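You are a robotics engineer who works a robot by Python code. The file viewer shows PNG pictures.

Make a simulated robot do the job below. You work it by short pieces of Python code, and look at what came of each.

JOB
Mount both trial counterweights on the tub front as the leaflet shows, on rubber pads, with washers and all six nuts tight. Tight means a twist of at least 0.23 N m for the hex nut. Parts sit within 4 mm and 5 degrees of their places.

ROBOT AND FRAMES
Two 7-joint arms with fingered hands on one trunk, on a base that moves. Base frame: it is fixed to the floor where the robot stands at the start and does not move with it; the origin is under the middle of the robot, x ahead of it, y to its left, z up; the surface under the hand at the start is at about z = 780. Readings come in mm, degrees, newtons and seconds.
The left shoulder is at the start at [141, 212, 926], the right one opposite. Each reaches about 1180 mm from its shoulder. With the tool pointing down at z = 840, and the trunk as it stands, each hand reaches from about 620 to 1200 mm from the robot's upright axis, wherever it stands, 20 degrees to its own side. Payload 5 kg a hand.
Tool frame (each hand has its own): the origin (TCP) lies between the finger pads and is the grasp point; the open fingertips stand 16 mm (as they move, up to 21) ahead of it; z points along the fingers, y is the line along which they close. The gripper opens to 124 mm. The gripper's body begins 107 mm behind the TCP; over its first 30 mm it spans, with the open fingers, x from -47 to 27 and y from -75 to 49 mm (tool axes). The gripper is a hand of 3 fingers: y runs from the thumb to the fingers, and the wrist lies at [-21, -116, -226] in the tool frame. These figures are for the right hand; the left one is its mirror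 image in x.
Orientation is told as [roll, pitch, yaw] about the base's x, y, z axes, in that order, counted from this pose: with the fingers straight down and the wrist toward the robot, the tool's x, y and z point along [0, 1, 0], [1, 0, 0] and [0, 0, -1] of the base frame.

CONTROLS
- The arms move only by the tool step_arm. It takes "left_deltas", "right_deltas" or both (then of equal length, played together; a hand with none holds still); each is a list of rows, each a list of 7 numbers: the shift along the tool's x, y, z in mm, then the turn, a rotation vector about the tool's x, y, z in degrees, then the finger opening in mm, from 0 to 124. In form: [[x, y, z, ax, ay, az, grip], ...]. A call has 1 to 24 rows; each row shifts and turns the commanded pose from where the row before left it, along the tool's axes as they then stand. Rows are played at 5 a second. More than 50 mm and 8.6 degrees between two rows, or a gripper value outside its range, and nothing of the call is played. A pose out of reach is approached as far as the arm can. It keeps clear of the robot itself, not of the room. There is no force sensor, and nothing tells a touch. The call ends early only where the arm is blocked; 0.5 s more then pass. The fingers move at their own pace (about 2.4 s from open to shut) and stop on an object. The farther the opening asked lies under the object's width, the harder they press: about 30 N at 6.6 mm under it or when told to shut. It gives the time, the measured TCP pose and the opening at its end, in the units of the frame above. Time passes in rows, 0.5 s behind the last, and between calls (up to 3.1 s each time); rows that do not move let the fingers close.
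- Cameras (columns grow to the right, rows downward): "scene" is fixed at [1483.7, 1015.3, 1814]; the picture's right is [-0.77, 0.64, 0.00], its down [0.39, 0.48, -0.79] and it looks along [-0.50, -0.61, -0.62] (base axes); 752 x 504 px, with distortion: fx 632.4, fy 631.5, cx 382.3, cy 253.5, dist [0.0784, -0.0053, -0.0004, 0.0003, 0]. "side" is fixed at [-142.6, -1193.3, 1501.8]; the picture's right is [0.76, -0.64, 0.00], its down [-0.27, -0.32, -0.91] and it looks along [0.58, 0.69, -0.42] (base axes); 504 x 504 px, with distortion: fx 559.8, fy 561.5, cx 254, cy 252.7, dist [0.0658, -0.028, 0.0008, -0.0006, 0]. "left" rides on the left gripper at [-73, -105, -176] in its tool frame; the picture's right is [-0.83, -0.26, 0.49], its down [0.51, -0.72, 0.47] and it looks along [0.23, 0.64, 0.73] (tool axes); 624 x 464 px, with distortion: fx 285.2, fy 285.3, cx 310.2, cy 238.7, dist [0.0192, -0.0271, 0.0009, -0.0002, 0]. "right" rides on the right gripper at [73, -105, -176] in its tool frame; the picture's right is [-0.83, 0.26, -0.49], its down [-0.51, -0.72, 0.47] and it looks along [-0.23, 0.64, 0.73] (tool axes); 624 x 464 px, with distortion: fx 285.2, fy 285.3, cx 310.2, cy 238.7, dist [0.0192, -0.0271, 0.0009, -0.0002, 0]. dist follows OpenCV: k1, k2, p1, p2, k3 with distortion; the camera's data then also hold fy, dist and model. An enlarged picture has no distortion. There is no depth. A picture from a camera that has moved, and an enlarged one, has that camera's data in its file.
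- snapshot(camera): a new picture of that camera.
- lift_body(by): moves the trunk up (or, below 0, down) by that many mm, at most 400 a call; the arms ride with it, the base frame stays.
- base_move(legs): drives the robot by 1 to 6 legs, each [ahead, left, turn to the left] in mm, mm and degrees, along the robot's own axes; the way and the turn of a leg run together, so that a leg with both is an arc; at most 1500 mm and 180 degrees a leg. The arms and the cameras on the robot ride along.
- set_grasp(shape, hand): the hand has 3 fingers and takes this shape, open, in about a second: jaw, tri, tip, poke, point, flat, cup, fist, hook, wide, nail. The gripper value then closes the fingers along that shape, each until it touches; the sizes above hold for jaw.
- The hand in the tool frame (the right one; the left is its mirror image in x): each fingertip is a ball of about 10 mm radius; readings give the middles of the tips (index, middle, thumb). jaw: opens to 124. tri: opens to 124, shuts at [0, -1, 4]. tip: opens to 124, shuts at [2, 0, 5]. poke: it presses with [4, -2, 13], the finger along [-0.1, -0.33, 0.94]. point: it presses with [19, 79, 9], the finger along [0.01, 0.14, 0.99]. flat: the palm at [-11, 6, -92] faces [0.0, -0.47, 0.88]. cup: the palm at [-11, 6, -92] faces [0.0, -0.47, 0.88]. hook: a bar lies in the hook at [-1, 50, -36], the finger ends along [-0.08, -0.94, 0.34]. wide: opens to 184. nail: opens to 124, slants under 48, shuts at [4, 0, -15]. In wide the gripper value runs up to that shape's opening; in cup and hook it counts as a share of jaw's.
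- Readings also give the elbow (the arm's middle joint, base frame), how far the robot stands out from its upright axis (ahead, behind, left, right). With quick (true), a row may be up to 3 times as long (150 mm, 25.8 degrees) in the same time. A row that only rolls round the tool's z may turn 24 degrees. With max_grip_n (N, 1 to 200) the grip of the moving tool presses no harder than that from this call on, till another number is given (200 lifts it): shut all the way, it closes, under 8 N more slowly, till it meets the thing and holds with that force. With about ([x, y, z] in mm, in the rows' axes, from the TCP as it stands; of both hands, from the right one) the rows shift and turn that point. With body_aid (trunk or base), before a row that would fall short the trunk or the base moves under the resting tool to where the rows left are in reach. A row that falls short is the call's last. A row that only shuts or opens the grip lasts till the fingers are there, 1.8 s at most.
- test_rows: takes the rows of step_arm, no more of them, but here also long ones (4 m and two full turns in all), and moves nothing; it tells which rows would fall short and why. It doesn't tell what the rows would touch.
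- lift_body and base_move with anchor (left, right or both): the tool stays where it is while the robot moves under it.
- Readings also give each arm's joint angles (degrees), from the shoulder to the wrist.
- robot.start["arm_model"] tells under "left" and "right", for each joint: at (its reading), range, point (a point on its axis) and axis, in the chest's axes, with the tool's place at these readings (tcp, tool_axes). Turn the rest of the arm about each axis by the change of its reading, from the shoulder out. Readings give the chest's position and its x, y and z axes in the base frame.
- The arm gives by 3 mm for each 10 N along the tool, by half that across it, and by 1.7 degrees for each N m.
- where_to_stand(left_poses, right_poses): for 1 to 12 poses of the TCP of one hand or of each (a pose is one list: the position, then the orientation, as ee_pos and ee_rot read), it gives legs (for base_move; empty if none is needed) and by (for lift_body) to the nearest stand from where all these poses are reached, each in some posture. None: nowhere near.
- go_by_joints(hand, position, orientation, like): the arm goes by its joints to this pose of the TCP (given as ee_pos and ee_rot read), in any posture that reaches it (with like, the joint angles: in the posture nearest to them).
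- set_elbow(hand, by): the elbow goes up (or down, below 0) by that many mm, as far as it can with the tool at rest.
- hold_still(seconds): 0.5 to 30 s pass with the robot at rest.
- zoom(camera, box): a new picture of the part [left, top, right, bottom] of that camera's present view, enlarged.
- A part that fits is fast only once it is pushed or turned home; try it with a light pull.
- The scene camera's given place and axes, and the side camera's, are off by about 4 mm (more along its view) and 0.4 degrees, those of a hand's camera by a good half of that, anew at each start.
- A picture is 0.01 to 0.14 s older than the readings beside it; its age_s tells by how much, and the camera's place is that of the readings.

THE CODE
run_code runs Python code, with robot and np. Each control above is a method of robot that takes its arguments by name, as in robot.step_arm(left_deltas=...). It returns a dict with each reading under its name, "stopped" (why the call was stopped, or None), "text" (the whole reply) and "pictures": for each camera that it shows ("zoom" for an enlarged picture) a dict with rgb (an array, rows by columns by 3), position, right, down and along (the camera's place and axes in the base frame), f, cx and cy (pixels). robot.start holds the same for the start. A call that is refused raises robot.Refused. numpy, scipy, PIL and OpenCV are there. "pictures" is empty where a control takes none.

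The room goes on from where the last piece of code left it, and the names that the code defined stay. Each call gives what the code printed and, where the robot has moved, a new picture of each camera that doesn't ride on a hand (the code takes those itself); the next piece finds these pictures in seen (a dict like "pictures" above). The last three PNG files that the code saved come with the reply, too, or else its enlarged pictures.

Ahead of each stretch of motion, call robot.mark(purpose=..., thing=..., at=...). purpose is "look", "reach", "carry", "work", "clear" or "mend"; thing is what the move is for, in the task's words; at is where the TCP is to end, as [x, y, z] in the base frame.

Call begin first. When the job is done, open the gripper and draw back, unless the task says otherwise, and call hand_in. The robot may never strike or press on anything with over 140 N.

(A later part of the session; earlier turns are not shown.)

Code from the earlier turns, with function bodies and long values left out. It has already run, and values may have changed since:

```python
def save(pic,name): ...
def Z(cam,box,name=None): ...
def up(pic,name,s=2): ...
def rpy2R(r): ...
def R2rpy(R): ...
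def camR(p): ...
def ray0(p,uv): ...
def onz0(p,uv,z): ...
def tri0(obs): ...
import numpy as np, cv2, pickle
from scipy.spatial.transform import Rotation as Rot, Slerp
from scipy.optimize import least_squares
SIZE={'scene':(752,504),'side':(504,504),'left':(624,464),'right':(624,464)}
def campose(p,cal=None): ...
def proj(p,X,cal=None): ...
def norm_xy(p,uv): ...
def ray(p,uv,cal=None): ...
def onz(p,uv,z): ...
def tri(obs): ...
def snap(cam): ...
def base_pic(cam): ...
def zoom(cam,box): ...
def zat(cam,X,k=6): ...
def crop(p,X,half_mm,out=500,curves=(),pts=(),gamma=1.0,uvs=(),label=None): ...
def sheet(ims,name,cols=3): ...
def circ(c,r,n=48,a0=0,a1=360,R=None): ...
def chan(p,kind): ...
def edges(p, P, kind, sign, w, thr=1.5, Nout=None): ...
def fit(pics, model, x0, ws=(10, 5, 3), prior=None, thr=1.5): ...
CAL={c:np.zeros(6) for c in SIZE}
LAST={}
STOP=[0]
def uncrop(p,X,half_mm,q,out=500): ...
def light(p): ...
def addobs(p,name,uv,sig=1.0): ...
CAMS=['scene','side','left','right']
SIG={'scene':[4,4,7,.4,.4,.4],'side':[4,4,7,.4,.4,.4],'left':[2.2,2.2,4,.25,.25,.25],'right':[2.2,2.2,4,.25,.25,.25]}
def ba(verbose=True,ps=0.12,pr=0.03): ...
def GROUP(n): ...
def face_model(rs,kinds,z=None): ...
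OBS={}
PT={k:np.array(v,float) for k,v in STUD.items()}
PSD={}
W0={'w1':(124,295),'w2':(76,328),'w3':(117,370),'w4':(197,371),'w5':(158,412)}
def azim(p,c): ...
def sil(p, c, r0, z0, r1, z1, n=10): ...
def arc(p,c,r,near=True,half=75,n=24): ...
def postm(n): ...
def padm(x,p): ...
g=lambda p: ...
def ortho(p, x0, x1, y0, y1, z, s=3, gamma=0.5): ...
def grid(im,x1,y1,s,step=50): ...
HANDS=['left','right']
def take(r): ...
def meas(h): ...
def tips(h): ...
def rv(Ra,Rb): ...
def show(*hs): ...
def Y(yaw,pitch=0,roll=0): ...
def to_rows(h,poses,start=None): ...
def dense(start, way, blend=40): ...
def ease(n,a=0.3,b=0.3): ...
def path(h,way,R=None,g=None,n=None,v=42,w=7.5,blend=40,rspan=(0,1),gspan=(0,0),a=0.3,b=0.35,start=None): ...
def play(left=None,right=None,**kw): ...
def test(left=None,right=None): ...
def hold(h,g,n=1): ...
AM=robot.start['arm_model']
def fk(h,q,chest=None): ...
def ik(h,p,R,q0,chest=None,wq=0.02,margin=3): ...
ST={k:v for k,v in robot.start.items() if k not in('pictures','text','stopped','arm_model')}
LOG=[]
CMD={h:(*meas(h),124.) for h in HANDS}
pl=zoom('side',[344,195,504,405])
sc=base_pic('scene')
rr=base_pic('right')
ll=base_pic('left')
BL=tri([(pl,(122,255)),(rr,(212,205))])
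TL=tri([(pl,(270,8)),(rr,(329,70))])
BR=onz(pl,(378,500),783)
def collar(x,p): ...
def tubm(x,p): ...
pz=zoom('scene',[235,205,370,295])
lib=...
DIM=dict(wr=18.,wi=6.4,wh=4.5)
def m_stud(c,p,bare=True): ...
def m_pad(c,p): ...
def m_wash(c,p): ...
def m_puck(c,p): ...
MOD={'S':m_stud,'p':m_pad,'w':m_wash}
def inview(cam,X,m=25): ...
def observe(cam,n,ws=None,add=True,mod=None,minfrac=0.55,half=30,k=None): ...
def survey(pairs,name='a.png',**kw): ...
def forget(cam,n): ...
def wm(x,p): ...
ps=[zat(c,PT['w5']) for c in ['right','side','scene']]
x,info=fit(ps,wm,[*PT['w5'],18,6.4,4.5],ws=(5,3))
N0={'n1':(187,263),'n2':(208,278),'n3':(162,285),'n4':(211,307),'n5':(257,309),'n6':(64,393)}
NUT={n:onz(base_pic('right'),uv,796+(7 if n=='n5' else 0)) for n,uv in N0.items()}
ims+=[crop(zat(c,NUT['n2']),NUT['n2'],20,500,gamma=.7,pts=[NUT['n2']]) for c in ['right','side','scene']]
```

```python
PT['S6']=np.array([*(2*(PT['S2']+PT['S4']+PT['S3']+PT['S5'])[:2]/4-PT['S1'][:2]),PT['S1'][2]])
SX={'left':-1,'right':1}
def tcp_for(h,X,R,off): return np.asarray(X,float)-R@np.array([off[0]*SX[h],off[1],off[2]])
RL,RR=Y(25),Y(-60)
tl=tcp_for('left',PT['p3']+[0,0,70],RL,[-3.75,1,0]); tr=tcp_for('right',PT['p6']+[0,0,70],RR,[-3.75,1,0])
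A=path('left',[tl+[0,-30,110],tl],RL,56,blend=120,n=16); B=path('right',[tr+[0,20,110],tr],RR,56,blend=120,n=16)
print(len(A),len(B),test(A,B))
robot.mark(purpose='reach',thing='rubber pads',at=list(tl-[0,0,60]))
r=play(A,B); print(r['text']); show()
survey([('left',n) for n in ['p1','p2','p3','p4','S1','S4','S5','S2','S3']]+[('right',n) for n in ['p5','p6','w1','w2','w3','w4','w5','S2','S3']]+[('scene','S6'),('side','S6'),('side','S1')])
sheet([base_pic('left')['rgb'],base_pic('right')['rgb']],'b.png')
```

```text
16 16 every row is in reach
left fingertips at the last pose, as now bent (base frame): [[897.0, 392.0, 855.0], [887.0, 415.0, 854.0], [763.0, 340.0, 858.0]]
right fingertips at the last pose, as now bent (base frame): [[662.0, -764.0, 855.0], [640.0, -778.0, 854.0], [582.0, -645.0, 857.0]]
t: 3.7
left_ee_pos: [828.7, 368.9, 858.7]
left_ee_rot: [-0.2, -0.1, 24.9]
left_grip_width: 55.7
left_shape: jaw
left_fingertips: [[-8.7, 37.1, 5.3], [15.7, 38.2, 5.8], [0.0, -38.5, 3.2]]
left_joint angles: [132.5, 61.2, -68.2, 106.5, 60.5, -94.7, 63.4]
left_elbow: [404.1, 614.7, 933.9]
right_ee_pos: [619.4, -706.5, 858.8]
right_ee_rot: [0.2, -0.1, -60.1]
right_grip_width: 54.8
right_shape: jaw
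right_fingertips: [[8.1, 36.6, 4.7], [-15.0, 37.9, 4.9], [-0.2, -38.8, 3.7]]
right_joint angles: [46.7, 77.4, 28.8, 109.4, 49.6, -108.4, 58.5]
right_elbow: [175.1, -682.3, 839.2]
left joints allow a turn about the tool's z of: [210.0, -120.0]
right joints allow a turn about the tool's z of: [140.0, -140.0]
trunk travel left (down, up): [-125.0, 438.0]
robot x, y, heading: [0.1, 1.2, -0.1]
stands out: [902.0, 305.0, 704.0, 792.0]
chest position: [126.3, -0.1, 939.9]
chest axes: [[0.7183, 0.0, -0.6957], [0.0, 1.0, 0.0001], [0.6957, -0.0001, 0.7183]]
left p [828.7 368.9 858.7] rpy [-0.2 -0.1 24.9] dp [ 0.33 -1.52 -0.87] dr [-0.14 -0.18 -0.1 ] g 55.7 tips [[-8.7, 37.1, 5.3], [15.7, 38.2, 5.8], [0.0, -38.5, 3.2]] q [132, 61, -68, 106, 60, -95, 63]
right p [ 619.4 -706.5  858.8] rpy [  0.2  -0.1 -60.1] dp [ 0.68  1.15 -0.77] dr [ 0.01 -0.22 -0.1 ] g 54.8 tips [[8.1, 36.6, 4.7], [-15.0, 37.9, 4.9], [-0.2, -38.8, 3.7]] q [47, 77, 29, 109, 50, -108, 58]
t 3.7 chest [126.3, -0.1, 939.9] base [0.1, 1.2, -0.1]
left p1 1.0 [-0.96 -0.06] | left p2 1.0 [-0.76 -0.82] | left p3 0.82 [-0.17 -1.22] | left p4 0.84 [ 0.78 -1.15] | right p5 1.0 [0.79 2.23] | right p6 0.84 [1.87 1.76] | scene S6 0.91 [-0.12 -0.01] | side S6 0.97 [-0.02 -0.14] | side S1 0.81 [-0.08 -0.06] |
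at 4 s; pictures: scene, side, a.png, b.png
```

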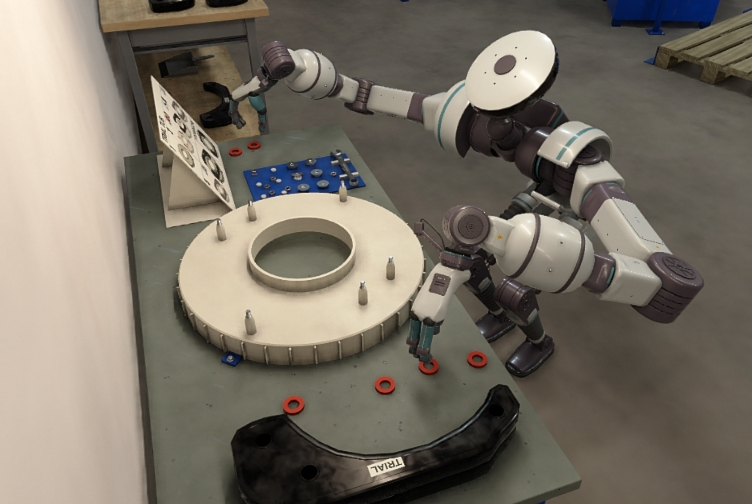

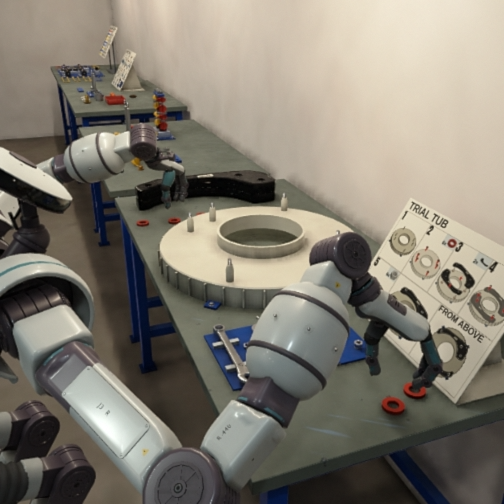

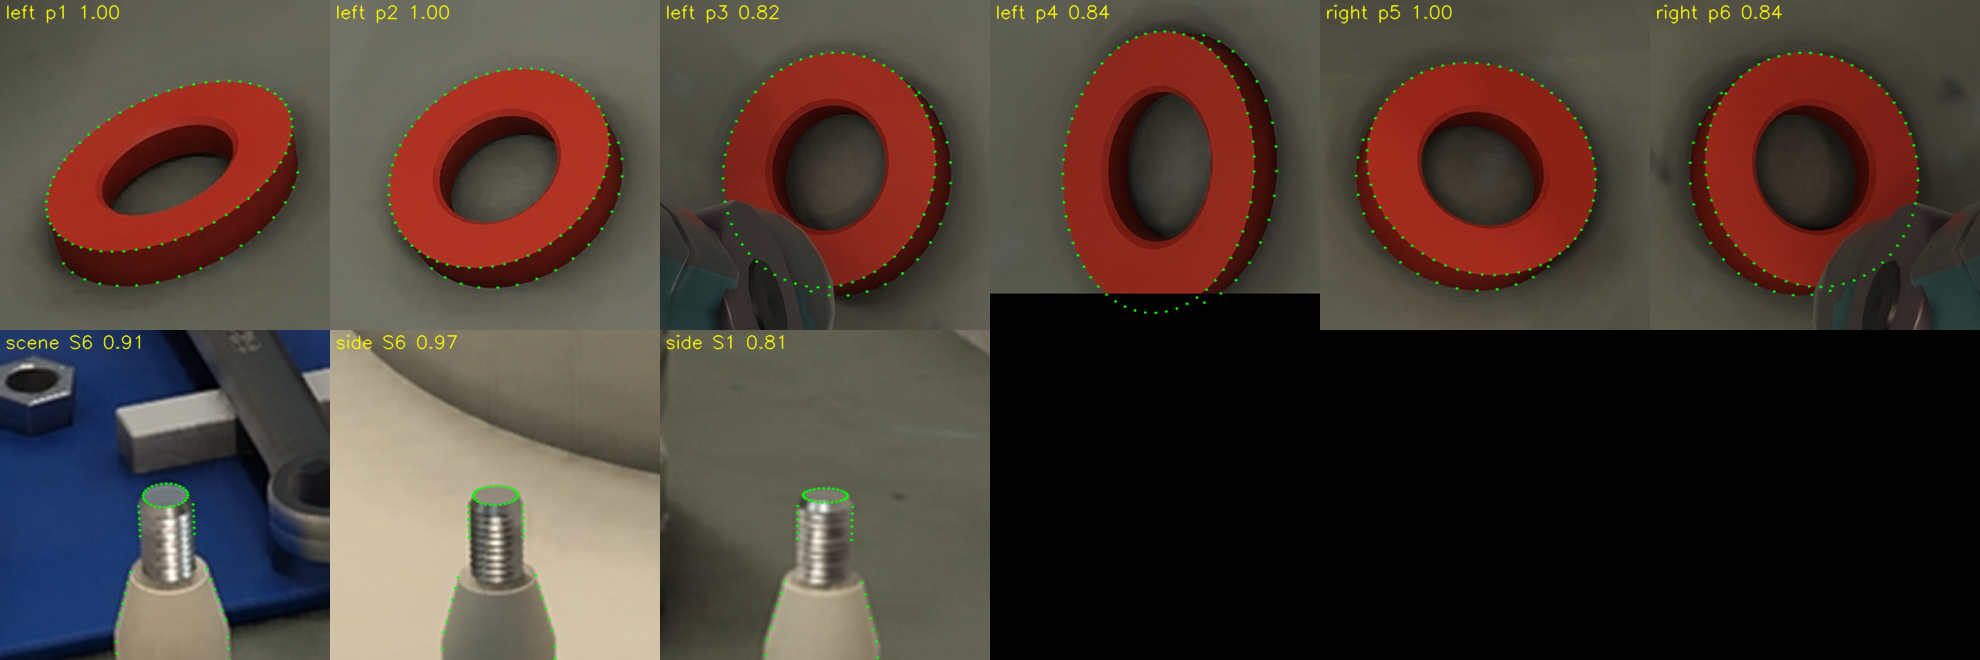

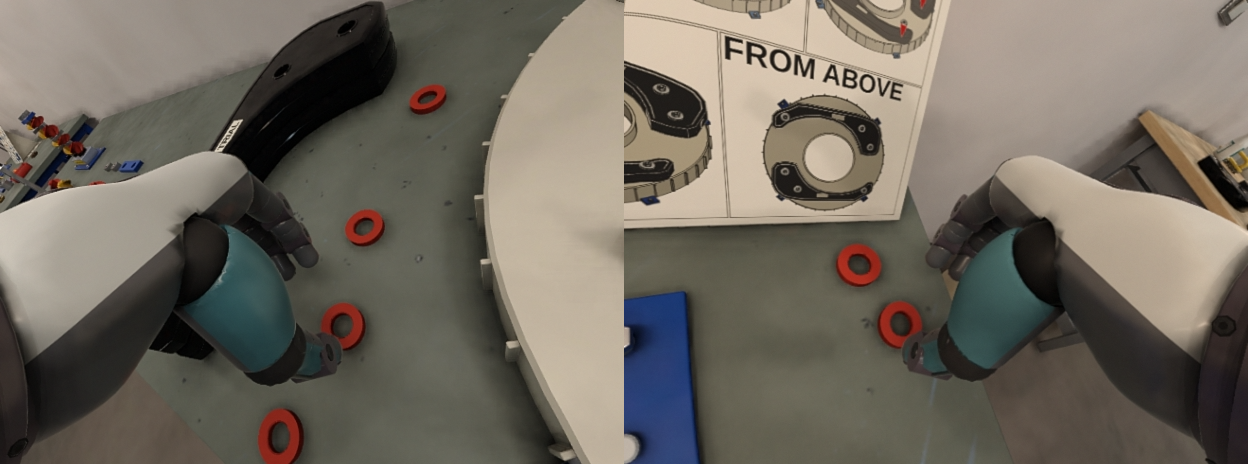

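```python
ba()
print(ba.E)
for n in PT: print(n,PT[n],PSD.get(n))
p=zoom('right',[80,0,330,240]); up(p,'a.png',2)
p=zoom('side',[460,250,504,294]); up(p,'b.png',1)
```

```text
scene [ 6.39  2.89 -1.1   0.04 -0.16 -0.05] +- [1.85 1.67 1.91 0.04 0.06 0.05]
side [-0.14  0.96  5.54  0.25  0.17  0.07] +- [1.23 1.73 1.44 0.04 0.05 0.04]
left [-0.58  1.5  -0.07  0.03 -0.08 -0.18] +- [1.12 1.   1.33 0.06 0.07 0.06]
right [-0.4  -1.91 -3.58 -0.14 -0.17 -0.25] +- [1.19 0.95 1.35 0.1  0.11 0.06]
rms 0.2 n 51 groups {'pad': np.float64(789.62), 'stud': np.float64(902.83), 'wash': np.float64(799.72)}
{('left', 0): array([-0.03,  0.03,  0.02, -0.01, -0.  ,  0.01]), ('left', 1): array([ 0.03, -0.02, -0.02,  0.01,  0.  , -0.01]), ('right', 0): array([-0.02,  0.01, -0.01, -0.  , -0.  , -0.  ]), ('right', 1): array([ 0.01, -0.02,  0.01,  0.  ,  0.  ,  0.  ])}
S1 [1087.11   99.43  902.85] [0.75 0.94 1.79]
S2 [ 975.7  -237.8   902.83] [0.64 0.81 1.79]
S3 [ 872.   -265.13  902.83] [0.55 0.67 1.78]
S4 [742.34 150.34 902.82] [0.58 0.72 1.78]
S5 [846.23 177.77 902.82] [0.64 0.78 1.78]
w1 [ 644.3  -370.99  799.71] [0.5  0.4  1.82]
w2 [ 587.56 -351.21  799.72] [0.51 0.37 1.82]
w3 [ 564.5  -417.4   799.72] [0.51 0.37 1.82]
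w4 [ 598.15 -503.27  799.71] [0.51 0.41 1.82]
w5 [ 541.49 -483.55  799.72] [0.52 0.39 1.82]
p1 [1104.07  280.77  789.6 ] [0.84 0.94 1.82]
p2 [930.87 358.29 789.63] [0.76 0.86 1.82]
p3 [825.9  376.98 789.63] [0.71 0.81 1.83]
p4 [731.91 429.01 789.64] [0.72 0.82 1.83]
p5 [ 685.93 -707.19  789.62] [0.55 0.54 1.83]
p6 [ 616.59 -707.64  789.62] [0.56 0.52 1.83]
S6 [ 631.29 -186.57  902.84] [0.54 0.57 1.78]
at 4 s; pictures: a.png, b.png
```

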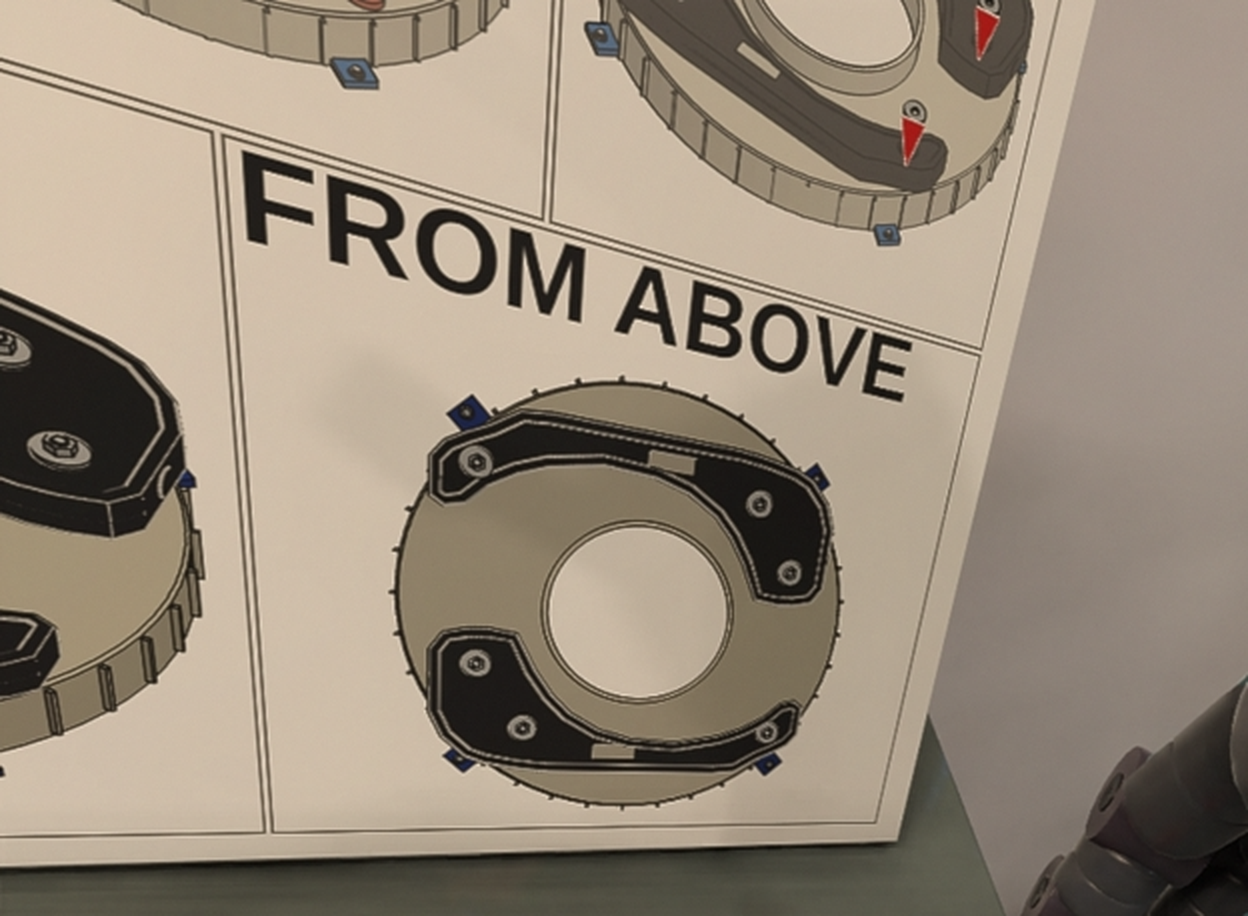

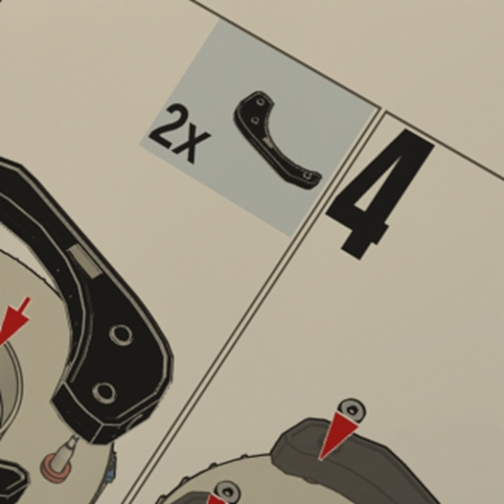

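```python
def err(h): return meas(h)[0]-CMD[h][0]
PADOFF=[-3.6,0.65,0]
def down_to(h,n,z,R=None,g=None):
    R=CMD[h][1] if R is None else R
    t=tcp_for(h,PT[n],R,PADOFF); t[2]=z; t=t-err(h)
    return path(h,[t+[0,0,25],t],R,g,v=16,blend=20)
A=down_to('left','p3',796.0); B=down_to('right','p6',795.5)
robot.mark(purpose='reach',thing='rubber pads',at=list(A[-1][0]))
r=play(A,B); show()
ims=[]
for c,n in [('left','p3'),('scene','p3'),('side','p3'),('right','p6'),('scene','p6'),('side','p6')]:
    h='left' if n=='p3' else 'right'; p=zat(c,PT[n],3 if c in HANDS else 6); ims.append(crop(p,PT[n],60,500,pts=list(tips(h)),curves=[circ(PT[n],21)],gamma=.7))
sheet(ims,'a.png')
```

```text
left p [826.3 375.  796.7] rpy [-0.2 -0.1 24.9] dp [-0.21  0.03 -0.17] dr [-0.14 -0.18 -0.1 ] g 55.7 tips [[-8.7, 37.1, 5.3], [15.7, 38.2, 5.8], [0.0, -38.5, 3.2]] q [127, 63, -69, 109, 57, -90, 66]
right p [ 617.4 -705.7  795.9] rpy [  0.2  -0.1 -60. ] dp [-1.3   0.72 -0.37] dr [ 0.01 -0.22  0.  ] g 55.5 tips [[8.1, 36.6, 4.7], [-15.0, 37.9, 4.9], [-0.2, -38.8, 3.7]] q [42, 71, 30, 112, 44, -107, 58]
t 5.3 chest [125.9, 0.2, 940.0] base [0.1, 1.2, -0.1]
at 5 s; pictures: scene, side, a.png
```

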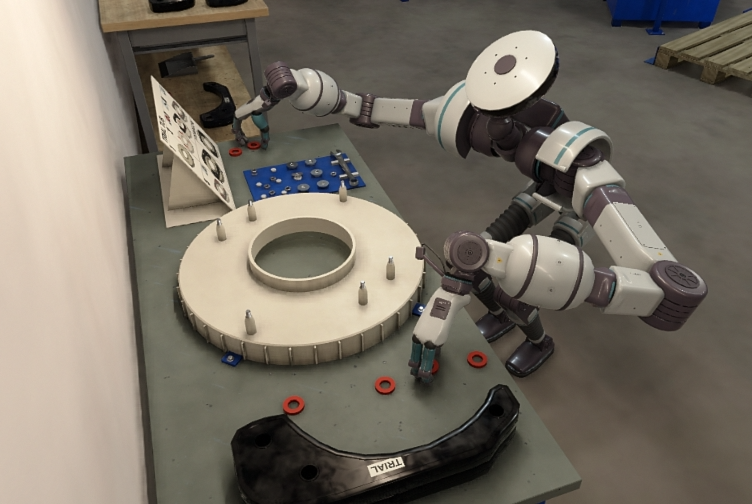

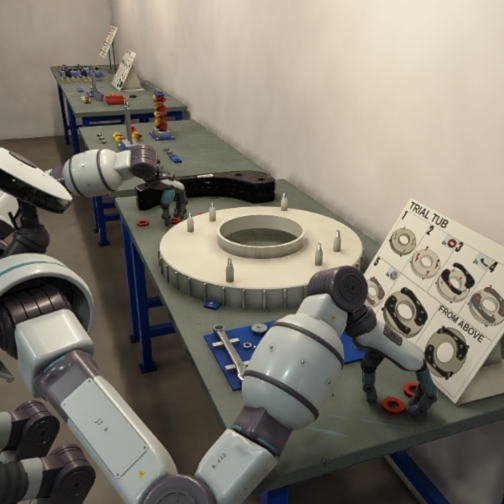

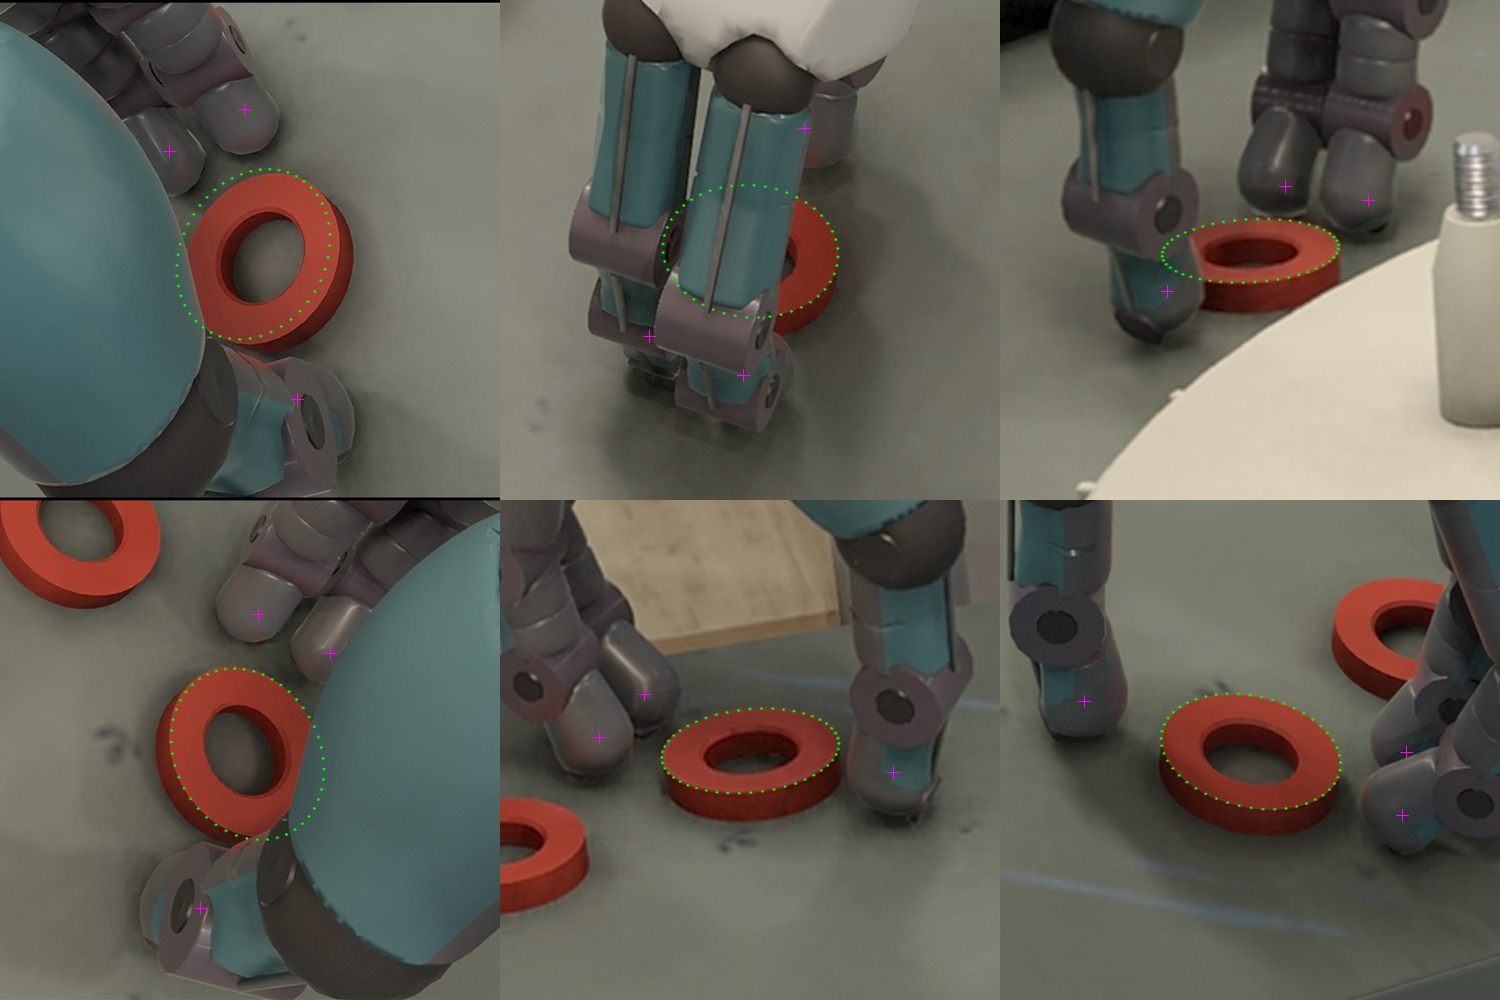

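```python
READ={0:robot.start,1:LOG[0],2:LOG[1]}
survey([('left',n) for n in ['p1','p2','p3','p4']]+[('right',n) for n in ['p5','p6']],ws=(14,6,3))
for h in HANDS:
    for s in range(3):
        p=[v[0] for k,v in OBS.items() if k[0]==h and k[1]==s][0]; rd=READ[s]
        P,R=np.array(rd[h+'_ee_pos']),rpy2R(rd[h+'_ee_rot'])
        F,Q,_=fk(h,rd[h+'_joint angles'],(np.array(rd['chest position']),np.array(rd['chest axes']).T))
        print(h,s,(p['position']-P)@R,np.degrees(Rot.from_matrix(R.T@camR(p)).as_rotvec()),P,rd[h+'_ee_rot'],'fk',F-P,rv(R,Q),rd[h+'_joint angles'])
r=robot.test_rows(left_deltas=[[0,0,0,0,0,0,56]],right_deltas=[[0,0,0,0,0,0,56]]); print(r)
print(tips('left'),tips('right'))
```

```text
left p1 1.0 [2.12 1.57] | left p2 1.0 [1.39 2.04] | left p3 0.92 [0.24 2.44] | left p4 0.78 [-1.34  1.86] | right p5 0.92 [-0.54 -0.01] | right p6 0.72 [-0.61  0.1 ] | 
left 0 [ -71.99 -105.1  -176.53] [ -31.6   -48.94 -144.26] [ 784.1  131.2 1066.6] [0.1, 0.0, 0.0] fk [-0.09 -0.2  -0.34] [-0.08  0.06 -0.04] [139.2, 33.2, -48.1, 100.4, 65.8, -115.2, 51.8]
left 1 [ -71.31 -102.95 -176.83] [ -31.93  -48.74 -144.23] [828.7 368.9 858.7] [-0.2, -0.1, 24.9] fk [-0.22  0.71  0.53] [-0.07  0.04  0.  ] [132.5, 61.2, -68.2, 106.5, 60.5, -94.7, 63.4]
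left 2 [ -73.81 -105.88 -175.53] [ -31.85  -48.65 -144.25] [826.3 375.  796.7] [-0.2, -0.1, 24.9] fk [-0.78 -0.22 -0.99] [-0.02  0.09  0.07] [126.7, 63.2, -68.9, 108.9, 57.1, -90.3, 65.6]
right 0 [  71.8 -104.1 -175.7] [-31.68  48.97 144.15] [ 625.9 -524.  1056.8] [0.0, 0.0, 0.0] fk [-0.    0.32 -1.26] [ 0.08 -0.03 -0.02] [51.5, 102.2, 29.0, 106.1, 99.9, -85.9, 21.8]
right 1 [  72.03 -105.24 -175.93] [-31.96  48.84 144.2 ] [ 619.4 -706.5  858.8] [0.2, -0.1, -60.1] fk [-1.59 -0.34 -1.36] [0.06 0.06 0.07] [46.7, 77.4, 28.8, 109.4, 49.6, -108.4, 58.5]
right 2 [  73.33 -104.24 -175.93] [-31.85  48.89 144.17] [ 617.4 -705.7  795.9] [0.2, -0.1, -60.0] fk [-0.25 -0.75 -1.02] [ 0.06  0.06 -0.11] [42.5, 71.0, 30.2, 111.6, 43.7, -106.6, 57.6]
{'stopped': None, 'text': 'every row is in reach\nleft fingertips at the last pose, as now bent (base frame): [[864.0, 383.0, 792.0], [855.0, 404.0, 792.0], [791.0, 358.0, 794.0]]\nright fingertips at the last pose, as now bent (base frame): [[644.0, -734.0, 790.0], [624.0, -746.0, 790.0], [599.0, -672.0, 791.0]]', 'every row is in reach': '', 'left fingertips at the last pose, as now bent (base frame)': [[864.0, 383.0, 792.0], [855.0, 404.0, 792.0], [791.0, 358.0, 794.0]], 'right fingertips at the last pose, as now bent (base frame)': [[644.0, -734.0, 790.0], [624.0, -746.0, 790.0], [599.0, -672.0, 791.0]], 'pictures': {}}
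[[863.63 382.72 791.5 ]
 [854.36 405.31 790.91]
 [791.39 358.78 793.43]] [[ 642.73 -733.35  791.29]
 [ 623.38 -746.02  791.01]
 [ 597.84 -672.2   792.13]]
at 5 s; pictures: scene, side, a.png
```

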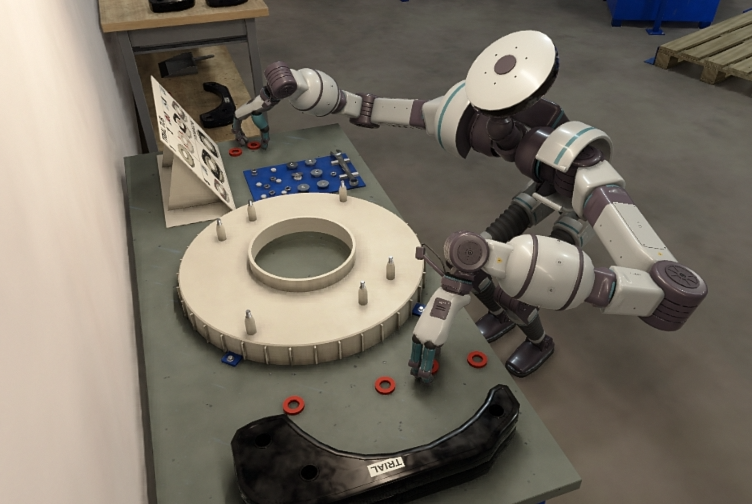

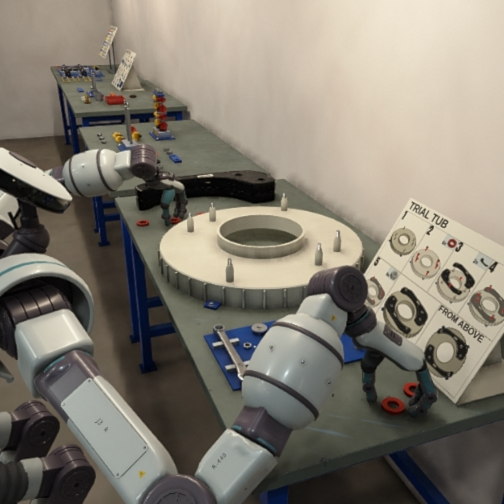

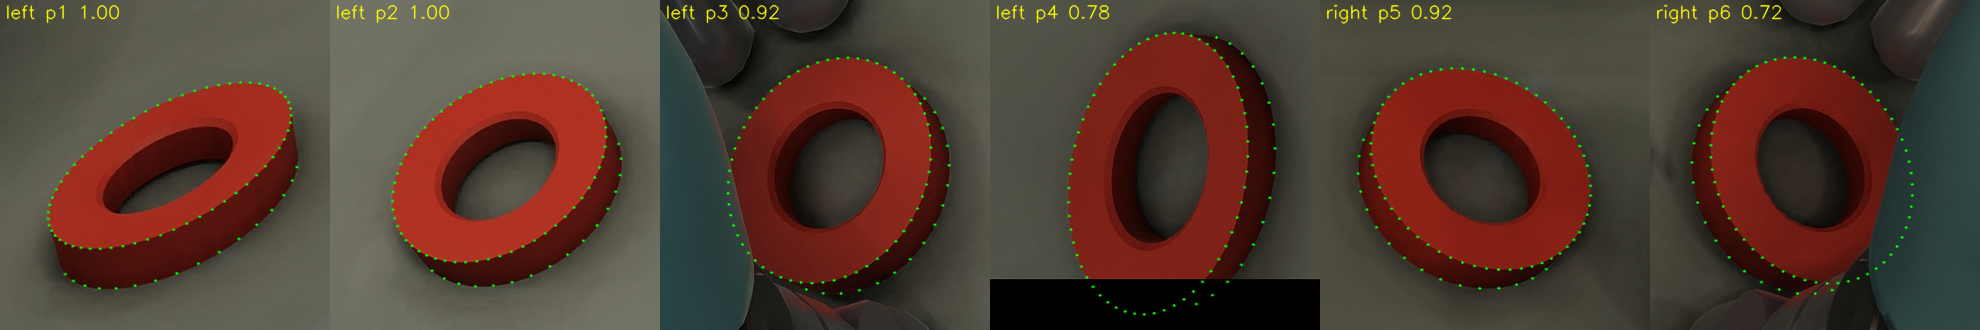

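```python
lib=r'''
MNT={'left':(np.array([-72.7,-104.8,-176.1]),Rot.from_rotvec(np.radians([-31.82,-48.84,-144.22])).as_matrix()),
     'right':(np.array([72.7,-104.8,-176.1]),Rot.from_rotvec(np.radians([-31.82,48.84,144.22])).as_matrix())}
FUS={};EST={};CMDS={}
def fuse(h,rd,p):
    P,R=np.array(rd[h+'_ee_pos']),rpy2R(rd[h+'_ee_rot'])
    cR=np.array(rd['chest axes']).T; U,_,Vt=np.linalg.svd(cR)
    F,Q,_=fk(h,rd[h+'_joint angles'],(np.array(rd['chest position']),U@Vt)); F=F+[0.3,0,0.6]
    Rc=camR(p)@MNT[h][1].T
    Rm=Rot.from_matrix([R,Q,Rc]).mean().as_matrix(); Pc=np.array(p['position'])-Rm@MNT[h][0]
    return 0.42*P+0.28*F+0.30*Pc,Rm
def fixpic(p):
    h=p['cam']
    if h in MNT:
        k=(h,p['stop'])
        if k not in FUS: FUS[k]=fuse(h,ST,p)
        P,R=FUS[k]; C=R@MNT[h][1]; p['position']=P+R@MNT[h][0]; p['right'],p['down'],p['along']=C.T
    return p
TC={h:-MNT[h][0]@MNT[h][1] for h in MNT}
def campose(p,cal=None):
    d=CAL[p['cam']]; R=camR(p); o=np.array(p['position'],float); e=EST.get((p['cam'],p['stop']))
    if e is not None:
        T=TC[p['cam']]; Q=Rot.from_rotvec(np.radians(e[3:])).as_matrix(); o=o+R@(T+e[:3]-Q@T); R=R@Q
    return o+R@d[:3], R@Rot.from_rotvec(np.radians(d[3:6])).as_matrix()
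def pose(h,s=None):
    s=STOP[0] if s is None else s
    if (h,s) not in FUS: snap(h)
    P,R=FUS[(h,s)]; e=EST.get((h,s))
    if e is None: return P,R
    C=R@MNT[h][1]; return P+C@e[:3], C@Rot.from_rotvec(np.radians(e[3:])).as_matrix()@MNT[h][1].T
def snap(cam):
    p=dict(robot.snapshot(camera=cam)['pictures'][cam]); p['cam']=cam; p['stop']=STOP[0]; LAST[cam]=fixpic(p); return p
def zoom(cam,box):
    base_pic(cam); p=dict(robot.zoom(camera=cam,box=[int(b) for b in box])['pictures']['zoom']); p['cam']=cam; p['stop']=STOP[0]; return fixpic(p)
def tips(h): p,R=pose(h); return p+np.array(ST[h+'_fingertips'])@R.T
def show(*hs):
    for h in hs or HANDS:
        p,R=pose(h); CMDS[(h,STOP[0])]=CMD[h]
        print(h,'p',p.round(1),'rpy',R2rpy(R).round(1),'dp',p-CMD[h][0],'dr',rv(CMD[h][1],R),'g',ST[h+'_grip_width'],'tips',np.array(ST[h+'_fingertips']).tolist(),'q',np.round(ST[h+'_joint angles']).astype(int).tolist(),'elb',np.round(ST[h+'_elbow']).tolist())
    print('stop',STOP[0],'t',ST['t'],'chest',ST['chest position'],'base',ST['robot x, y, heading'])
def ba(verbose=True,ps=0.38,pr=0.06):
    keys=list(OBS); names=sorted({k[2] for k in keys}); stops=sorted({k[:2] for k in keys if k[0] in('left','right')})
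    ni={n:i for i,n in enumerate(names)}; si={s:i for i,s in enumerate(stops)}
    grp=sorted({GROUP(n) for n in names if GROUP(n)}); gi={g:i for i,g in enumerate(grp)}
    x0=np.concatenate([np.concatenate([CAL[c] for c in CAMS]),np.concatenate([EST.get(s,np.zeros(6)) for s in stops]),np.concatenate([PT[n] for n in names]),[np.mean([PT[n][2] for n in names if GROUP(n)==g]) for g in grp]])
    O=np.array([OBS[k][0]['position'] for k in keys],float); Rc=np.array([camR(OBS[k][0]) for k in keys])
    xy=np.array([norm_xy(OBS[k][0],OBS[k][1]) for k in keys]); F=np.array([OBS[k][0]['f']/OBS[k][2] for k in keys])
    ci=np.array([CAMS.index(k[0]) for k in keys]); pi=np.array([ni[k[2]] for k in keys]); sj=np.array([si.get(k[:2],len(stops)) for k in keys])
    T=np.array([TC.get(k[0],np.zeros(3)) for k in keys])
    a=24; b=a+6*len(stops); c=b+3*len(names); sg=np.concatenate([SIG[k] for k in CAMS])
    gn=np.array([(ni[n],gi[GROUP(n)]) for n in names if GROUP(n)]); P0=np.array([PT[n] for n in names])
    def res(x):
        D=x[:a].reshape(4,6)[ci]; E=np.vstack([x[a:b].reshape(-1,6),np.zeros(6)])[sj]; P=x[b:c].reshape(-1,3)
        Y=np.einsum('ni,nij->nj',P[pi]-O,Rc)
        Y=Rot.from_rotvec(np.radians(E[:,3:])).inv().apply(Y-T-E[:,:3])+T
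        Y=Rot.from_rotvec(np.radians(D[:,3:])).inv().apply(Y-D[:,:3])
        r=(Y[:,:2]/Y[:,2:]-xy)*F[:,None]; res.r=r
        rr=r/np.sqrt(np.sqrt(1+(r**2).sum(1,keepdims=True)/4))
        ex=[(x[c+gi[g]]-z)/s for g,(z,s) in ZPRI.items() if g in gi]
        return np.concatenate([rr.ravel(),x[:a]/sg,(x[a:b].reshape(-1,6)/[ps,ps,ps,pr,pr,pr]).ravel(),(P[gn[:,0],2]-x[c+gn[:,1]])/0.08,((P-P0)/200).ravel(),ex])
    s=least_squares(res,x0,max_nfev=15); x=s.x; res(x)
    sd=np.sqrt(np.diag(np.linalg.inv(s.jac.T@s.jac)))
    for i,k in enumerate(CAMS): CAL[k]=x[6*i:6*i+6].copy()
    for n in names: PT[n]=x[b+3*ni[n]:b+3*ni[n]+3].copy(); PSD[n]=sd[b+3*ni[n]:b+3*ni[n]+3]
    for k,i in si.items(): EST[k]=x[a+6*i:a+6*i+6].copy()
    if verbose:
        for i,k in enumerate(CAMS): print(k,CAL[k],'+-',sd[6*i:6*i+6])
    print('rms',np.sqrt((res.r**2).mean()).round(2),'n',len(keys),'groups',{g:round(float(v),2) for g,v in zip(grp,x[c:])},'big',[(k,r.round(1)) for k,r in zip(keys,res.r) if np.linalg.norm(r)>2.5])
ZPRI={}
'''
open('lib6.py','w').write(lib); exec(lib)
for h in HANDS:
    for s in range(3):
        p=[v[0] for k,v in OBS.items() if k[0]==h and k[1]==s][0]; FUS[(h,s)]=fuse(h,READ[s],p)
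for k,v in OBS.items(): fixpic(v[0])
LAST.clear(); ba(); show()
for h in HANDS: print([EST[(h,s)] for s in range(3)])
for h,n in(('left','p3'),('right','p6')):
    P,R=pose(h); print(n,PT[n],(PT[n]-P)@R)
```

```text
scene [ 2.27  2.72  1.16  0.03 -0.09  0.05] +- [2.16 1.77 2.28 0.04 0.06 0.06]
side [-1.15  1.46  6.17  0.24  0.28  0.14] +- [1.44 1.74 1.66 0.04 0.06 0.05]
left [-0.11 -0.29  0.95  0.07  0.1  -0.11] +- [1.21 1.1  1.45 0.07 0.09 0.07]
right [ 0.09 -1.71 -2.33 -0.13 -0.06 -0.2 ] +- [1.21 1.   1.41 0.1  0.12 0.08]
rms 0.16 n 57 groups {'pad': 789.29, 'stud': 902.41, 'wash': 799.33} big []
left p [826.  374.3 796.5] rpy [-0.2 -0.  24.9] dp [-0.54 -0.66 -0.34] dr [-0.15 -0.11 -0.08] g 55.7 tips [[-8.7, 37.1, 5.3], [15.7, 38.2, 5.8], [0.0, -38.5, 3.2]] q [127, 63, -69, 109, 57, -90, 66] elb [384.0, 624.0, 908.0]
right p [ 617.9 -706.   795.9] rpy [  0.2  -0.1 -60. ] dp [-0.77  0.45 -0.39] dr [ 0.02 -0.21 -0.03] g 55.5 tips [[8.1, 36.6, 4.7], [-15.0, 37.9, 4.9], [-0.2, -38.8, 3.7]] q [42, 71, 30, 112, 44, -107, 58] elb [168.0, -673.0, 788.0]
stop 2 t 5.3 chest [125.9, 0.2, 940.0] base [0.1, 1.2, -0.1]
[array([ 0.02,  0.12, -0.02,  0.01,  0.02,  0.  ]), array([-0.13, -0.  ,  0.2 , -0.02, -0.02, -0.01]), array([ 0.1 , -0.13, -0.18,  0.01,  0.01, -0.01])]
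[array([-0.08,  0.13,  0.03, -0.01, -0.01, -0.01]), array([ 0.18,  0.13,  0.02, -0.  ,  0.  , -0.01]), array([-0.09, -0.31, -0.07,  0.  , -0.  ,  0.01])]
p3 [827.8  374.68 789.29] [-0.41  1.81  7.24]
p6 [ 616.37 -708.71  789.29] [-2.74  1.58  6.59]
at 5 s; pictures: none, as the robot has not moved
```

```python
def tx(a): return Rot.from_rotvec([np.radians(a),0,0]).as_matrix()
BIAS={'left':np.array([-0.3,-0.6,-0.4]),'right':np.array([-0.3,0.5,-0.5])}
seq={}
for h,n,dz in(('left','p3',-1.2),('right','p6',-0.9)):
    P,R=pose(h); t=tcp_for(h,PT[n],R,PADOFF); d=t-P; d[2]=dz
    seq[h]=path(h,[CMD[h][0]+d],CMD[h][1]@tx(-1.7),50,n=2)
    e=seq[h][-1]; seq[h]+=[(e[0],e[1],25.)]*4
robot.mark(purpose='reach',thing='rubber pads',at=list(seq['left'][-1][0]))
r=play(seq['left'],seq['right'],max_grip_n=8); show()
robot.mark(purpose='carry',thing='rubber pads',at=list(CMD['left'][0]+[0,0,30]))
r=play(path('left',[CMD['left'][0]+[0,0,30]],v=9),path('right',[CMD['right'][0]+[0,0,30]],v=9)); show()
def look(h,cams,off=(0,0,7),half=45,out=500,curves=(),gamma=.7):
    P,R=pose(h); X=P+R@np.array(off,float); ims=[]
    for c in cams:
        p=base_pic(c); o,Rc=campose(p); d=(X-o)@Rc[:,2]; k=float(np.clip(SIZE[c][1]/(2*half*p['f']/d),1,6))
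        ims.append(crop(zat(c,X,k),X,half,out,pts=list(tips(h)),curves=curves,gamma=gamma,label=c))
    return ims
sheet(look('left',['left','scene','side'])+look('right',['right','scene','side']),'a.png')
```

```text
left p [828.9 371.5 797. ] rpy [-0.  -1.7 24.9] dp [-0.37 -0.35  1.37] dr [-0.03 -0.01 -0.12] g 33.9 tips [[-8.0, 24.0, 4.9], [15.4, 25.2, 4.3], [1.2, -26.8, 3.1]] q [128, 63, -70, 110, 56, -90, 67] elb [388.0, 624.0, 910.0]
right p [ 619.5 -706.5  796.7] rpy [  0.1  -1.4 -60. ] dp [-0.43  0.27  1.31] dr [ 0.32  0.08 -0.03] g 32.1 tips [[9.2, 24.2, 4.6], [-15.0, 24.5, 5.2], [-0.5, -26.2, 3.7]] q [42, 71, 30, 112, 43, -106, 58] elb [168.0, -675.0, 786.0]
stop 3 t 7.6 chest [126.7, -0.4, 940.9] base [0.1, 1.2, -0.1]
left p [830.  370.8 825.9] rpy [ 0.1 -1.7 24.9] dp [ 0.74 -0.99  0.21] dr [ 0.04  0.05 -0.07] g 27.4 tips [[-8.2, 19.6, 4.6], [15.2, 21.0, 4.3], [-0.5, -21.2, 2.9]] q [129, 62, -69, 109, 57, -92, 65] elb [393.0, 619.0, 919.0]
right p [ 619.4 -706.6  825. ] rpy [ -0.   -1.4 -60.1] dp [-0.55  0.24 -0.37] dr [ 0.24  0.14 -0.1 ] g 26.1 tips [[7.7, 22.5, 5.1], [-14.5, 22.0, 4.2], [0.0, -23.4, 3.2]] q [44, 74, 30, 112, 45, -107, 58] elb [175.0, -676.0, 810.0]
stop 4 t 9.1 chest [127.1, -0.7, 940.9] base [0.1, 1.2, -0.1]
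at 9 s; pictures: scene, side, a.png
```

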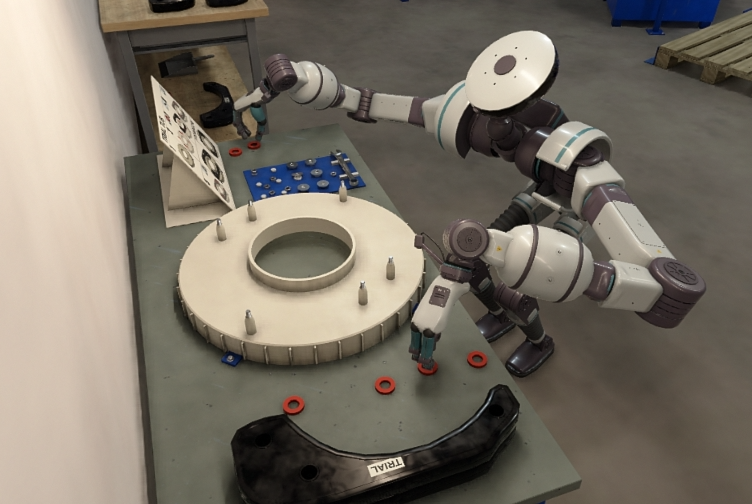

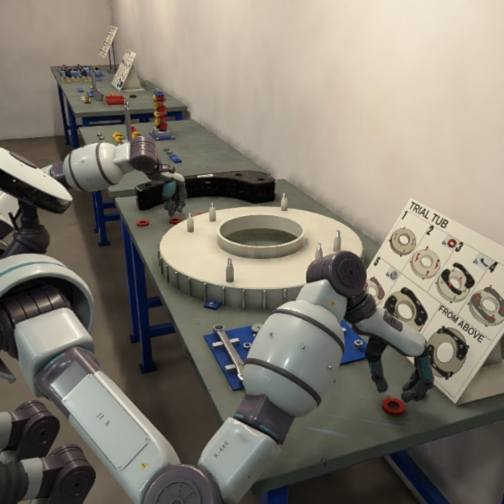

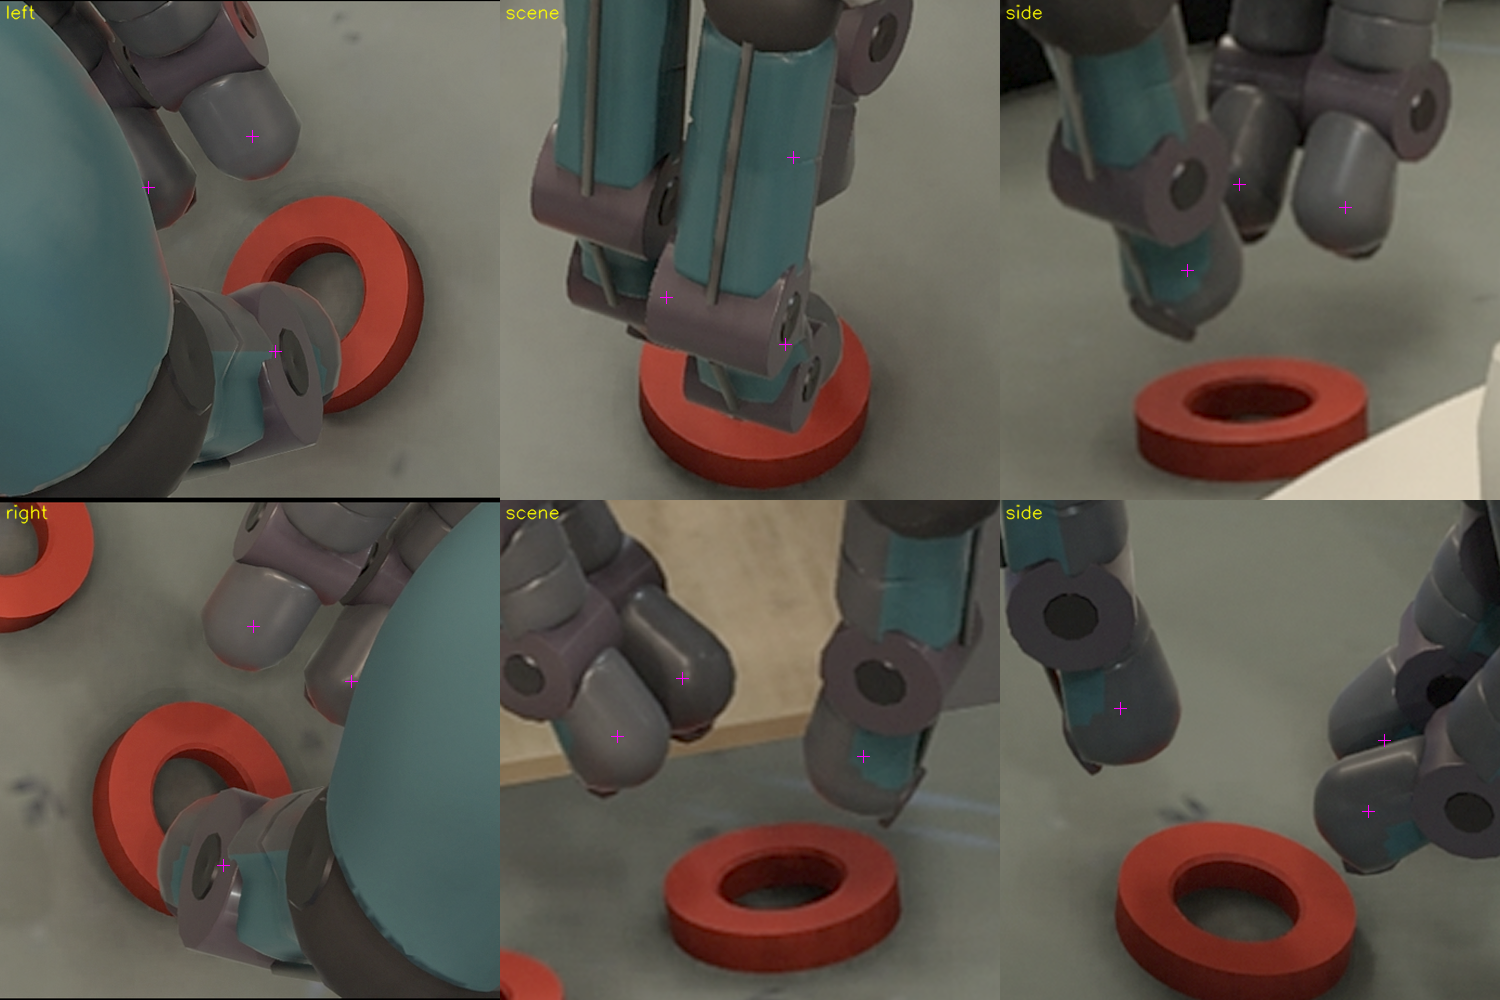

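```python
robot.mark(purpose='mend',thing='rubber pads',at=list(CMD['left'][0]))
try:
    r=take(robot.set_grasp(shape='nail',hand='both'))
except robot.Refused as e:
    print(e)
    for h in HANDS: r=take(robot.set_grasp(shape='nail',hand=h))
print(r['text'])
for h in HANDS: CMD[h]=(CMD[h][0],CMD[h][1],124.)
show()
sheet(look('left',['left','scene','side'],half=110,off=(0,0,-30))+look('right',['right','scene','side'],half=110,off=(0,0,-30)),'a.png')
survey([('left','p3'),('scene','p3'),('side','p3'),('right','p6'),('scene','p6'),('side','p6')],name='b.png',add=False)
```

```text
no such shape or hand
t: 10.9
left_ee_pos: [830.1, 370.7, 825.5]
left_ee_rot: [0.1, -1.7, 24.9]
left_grip_width: 115.8
left_shape: nail
left_fingertips: [[0.3, 67.8, 3.9], [13.1, -4.8, -56.5], [-0.3, -71.9, 1.8]]
left_joint angles: [129.2, 62.4, -68.7, 108.8, 57.0, -92.0, 65.2]
left_elbow: [392.8, 619.4, 919.1]
right_ee_pos: [618.7, -706.1, 824.9]
right_ee_rot: [0.0, -1.4, -60.1]
right_grip_width: 111.8
right_shape: nail
right_fingertips: [[0.6, 70.2, 3.0], [-13.3, -4.7, -53.6], [0.6, -69.0, 3.0]]
right_joint angles: [44.3, 73.5, 29.7, 111.5, 44.9, -107.4, 58.0]
right_elbow: [175.1, -676.3, 810.3]
trunk travel left (down, up): [-125.0, 438.0]
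robot x, y, heading: [0.1, 1.2, -0.1]
stands out: [907.0, 306.0, 709.0, 782.0]
chest position: [127.1, -0.7, 940.9]
chest axes: [[0.7181, 0.0, -0.696], [0.0, 1.0, 0.0], [0.696, 0.0, 0.7181]]
left p [830.  370.9 825.8] rpy [ 0.1 -1.7 24.9] dp [ 0.71 -0.95  0.12] dr [ 0.05  0.05 -0.07] g 115.8 tips [[0.3, 67.8, 3.9], [13.1, -4.8, -56.5], [-0.3, -71.9, 1.8]] q [129, 62, -69, 109, 57, -92, 65] elb [393.0, 619.0, 919.0]
right p [ 619.3 -706.5  824.7] rpy [  0.   -1.4 -60.1] dp [-0.59  0.33 -0.71] dr [ 0.28  0.14 -0.1 ] g 111.8 tips [[0.6, 70.2, 3.0], [-13.3, -4.7, -53.6], [0.6, -69.0, 3.0]] q [44, 74, 30, 112, 45, -107, 58] elb [175.0, -676.0, 810.0]
stop 6 t 10.9 chest [127.1, -0.7, 940.9] base [0.1, 1.2, -0.1]
left p3 1.0 [ 3.26 -1.09] | scene p3 0.64 [-2.18  0.81] | side p3 0.93 [ 2.53 -0.17] | right p6 0.63 [ 0.67 -2.24] | scene p6 1.0 [ 0.09 -0.9 ] | side p6 1.0 [0.98 0.99] |
at 13 s; pictures: scene, side, a.png, b.png
```

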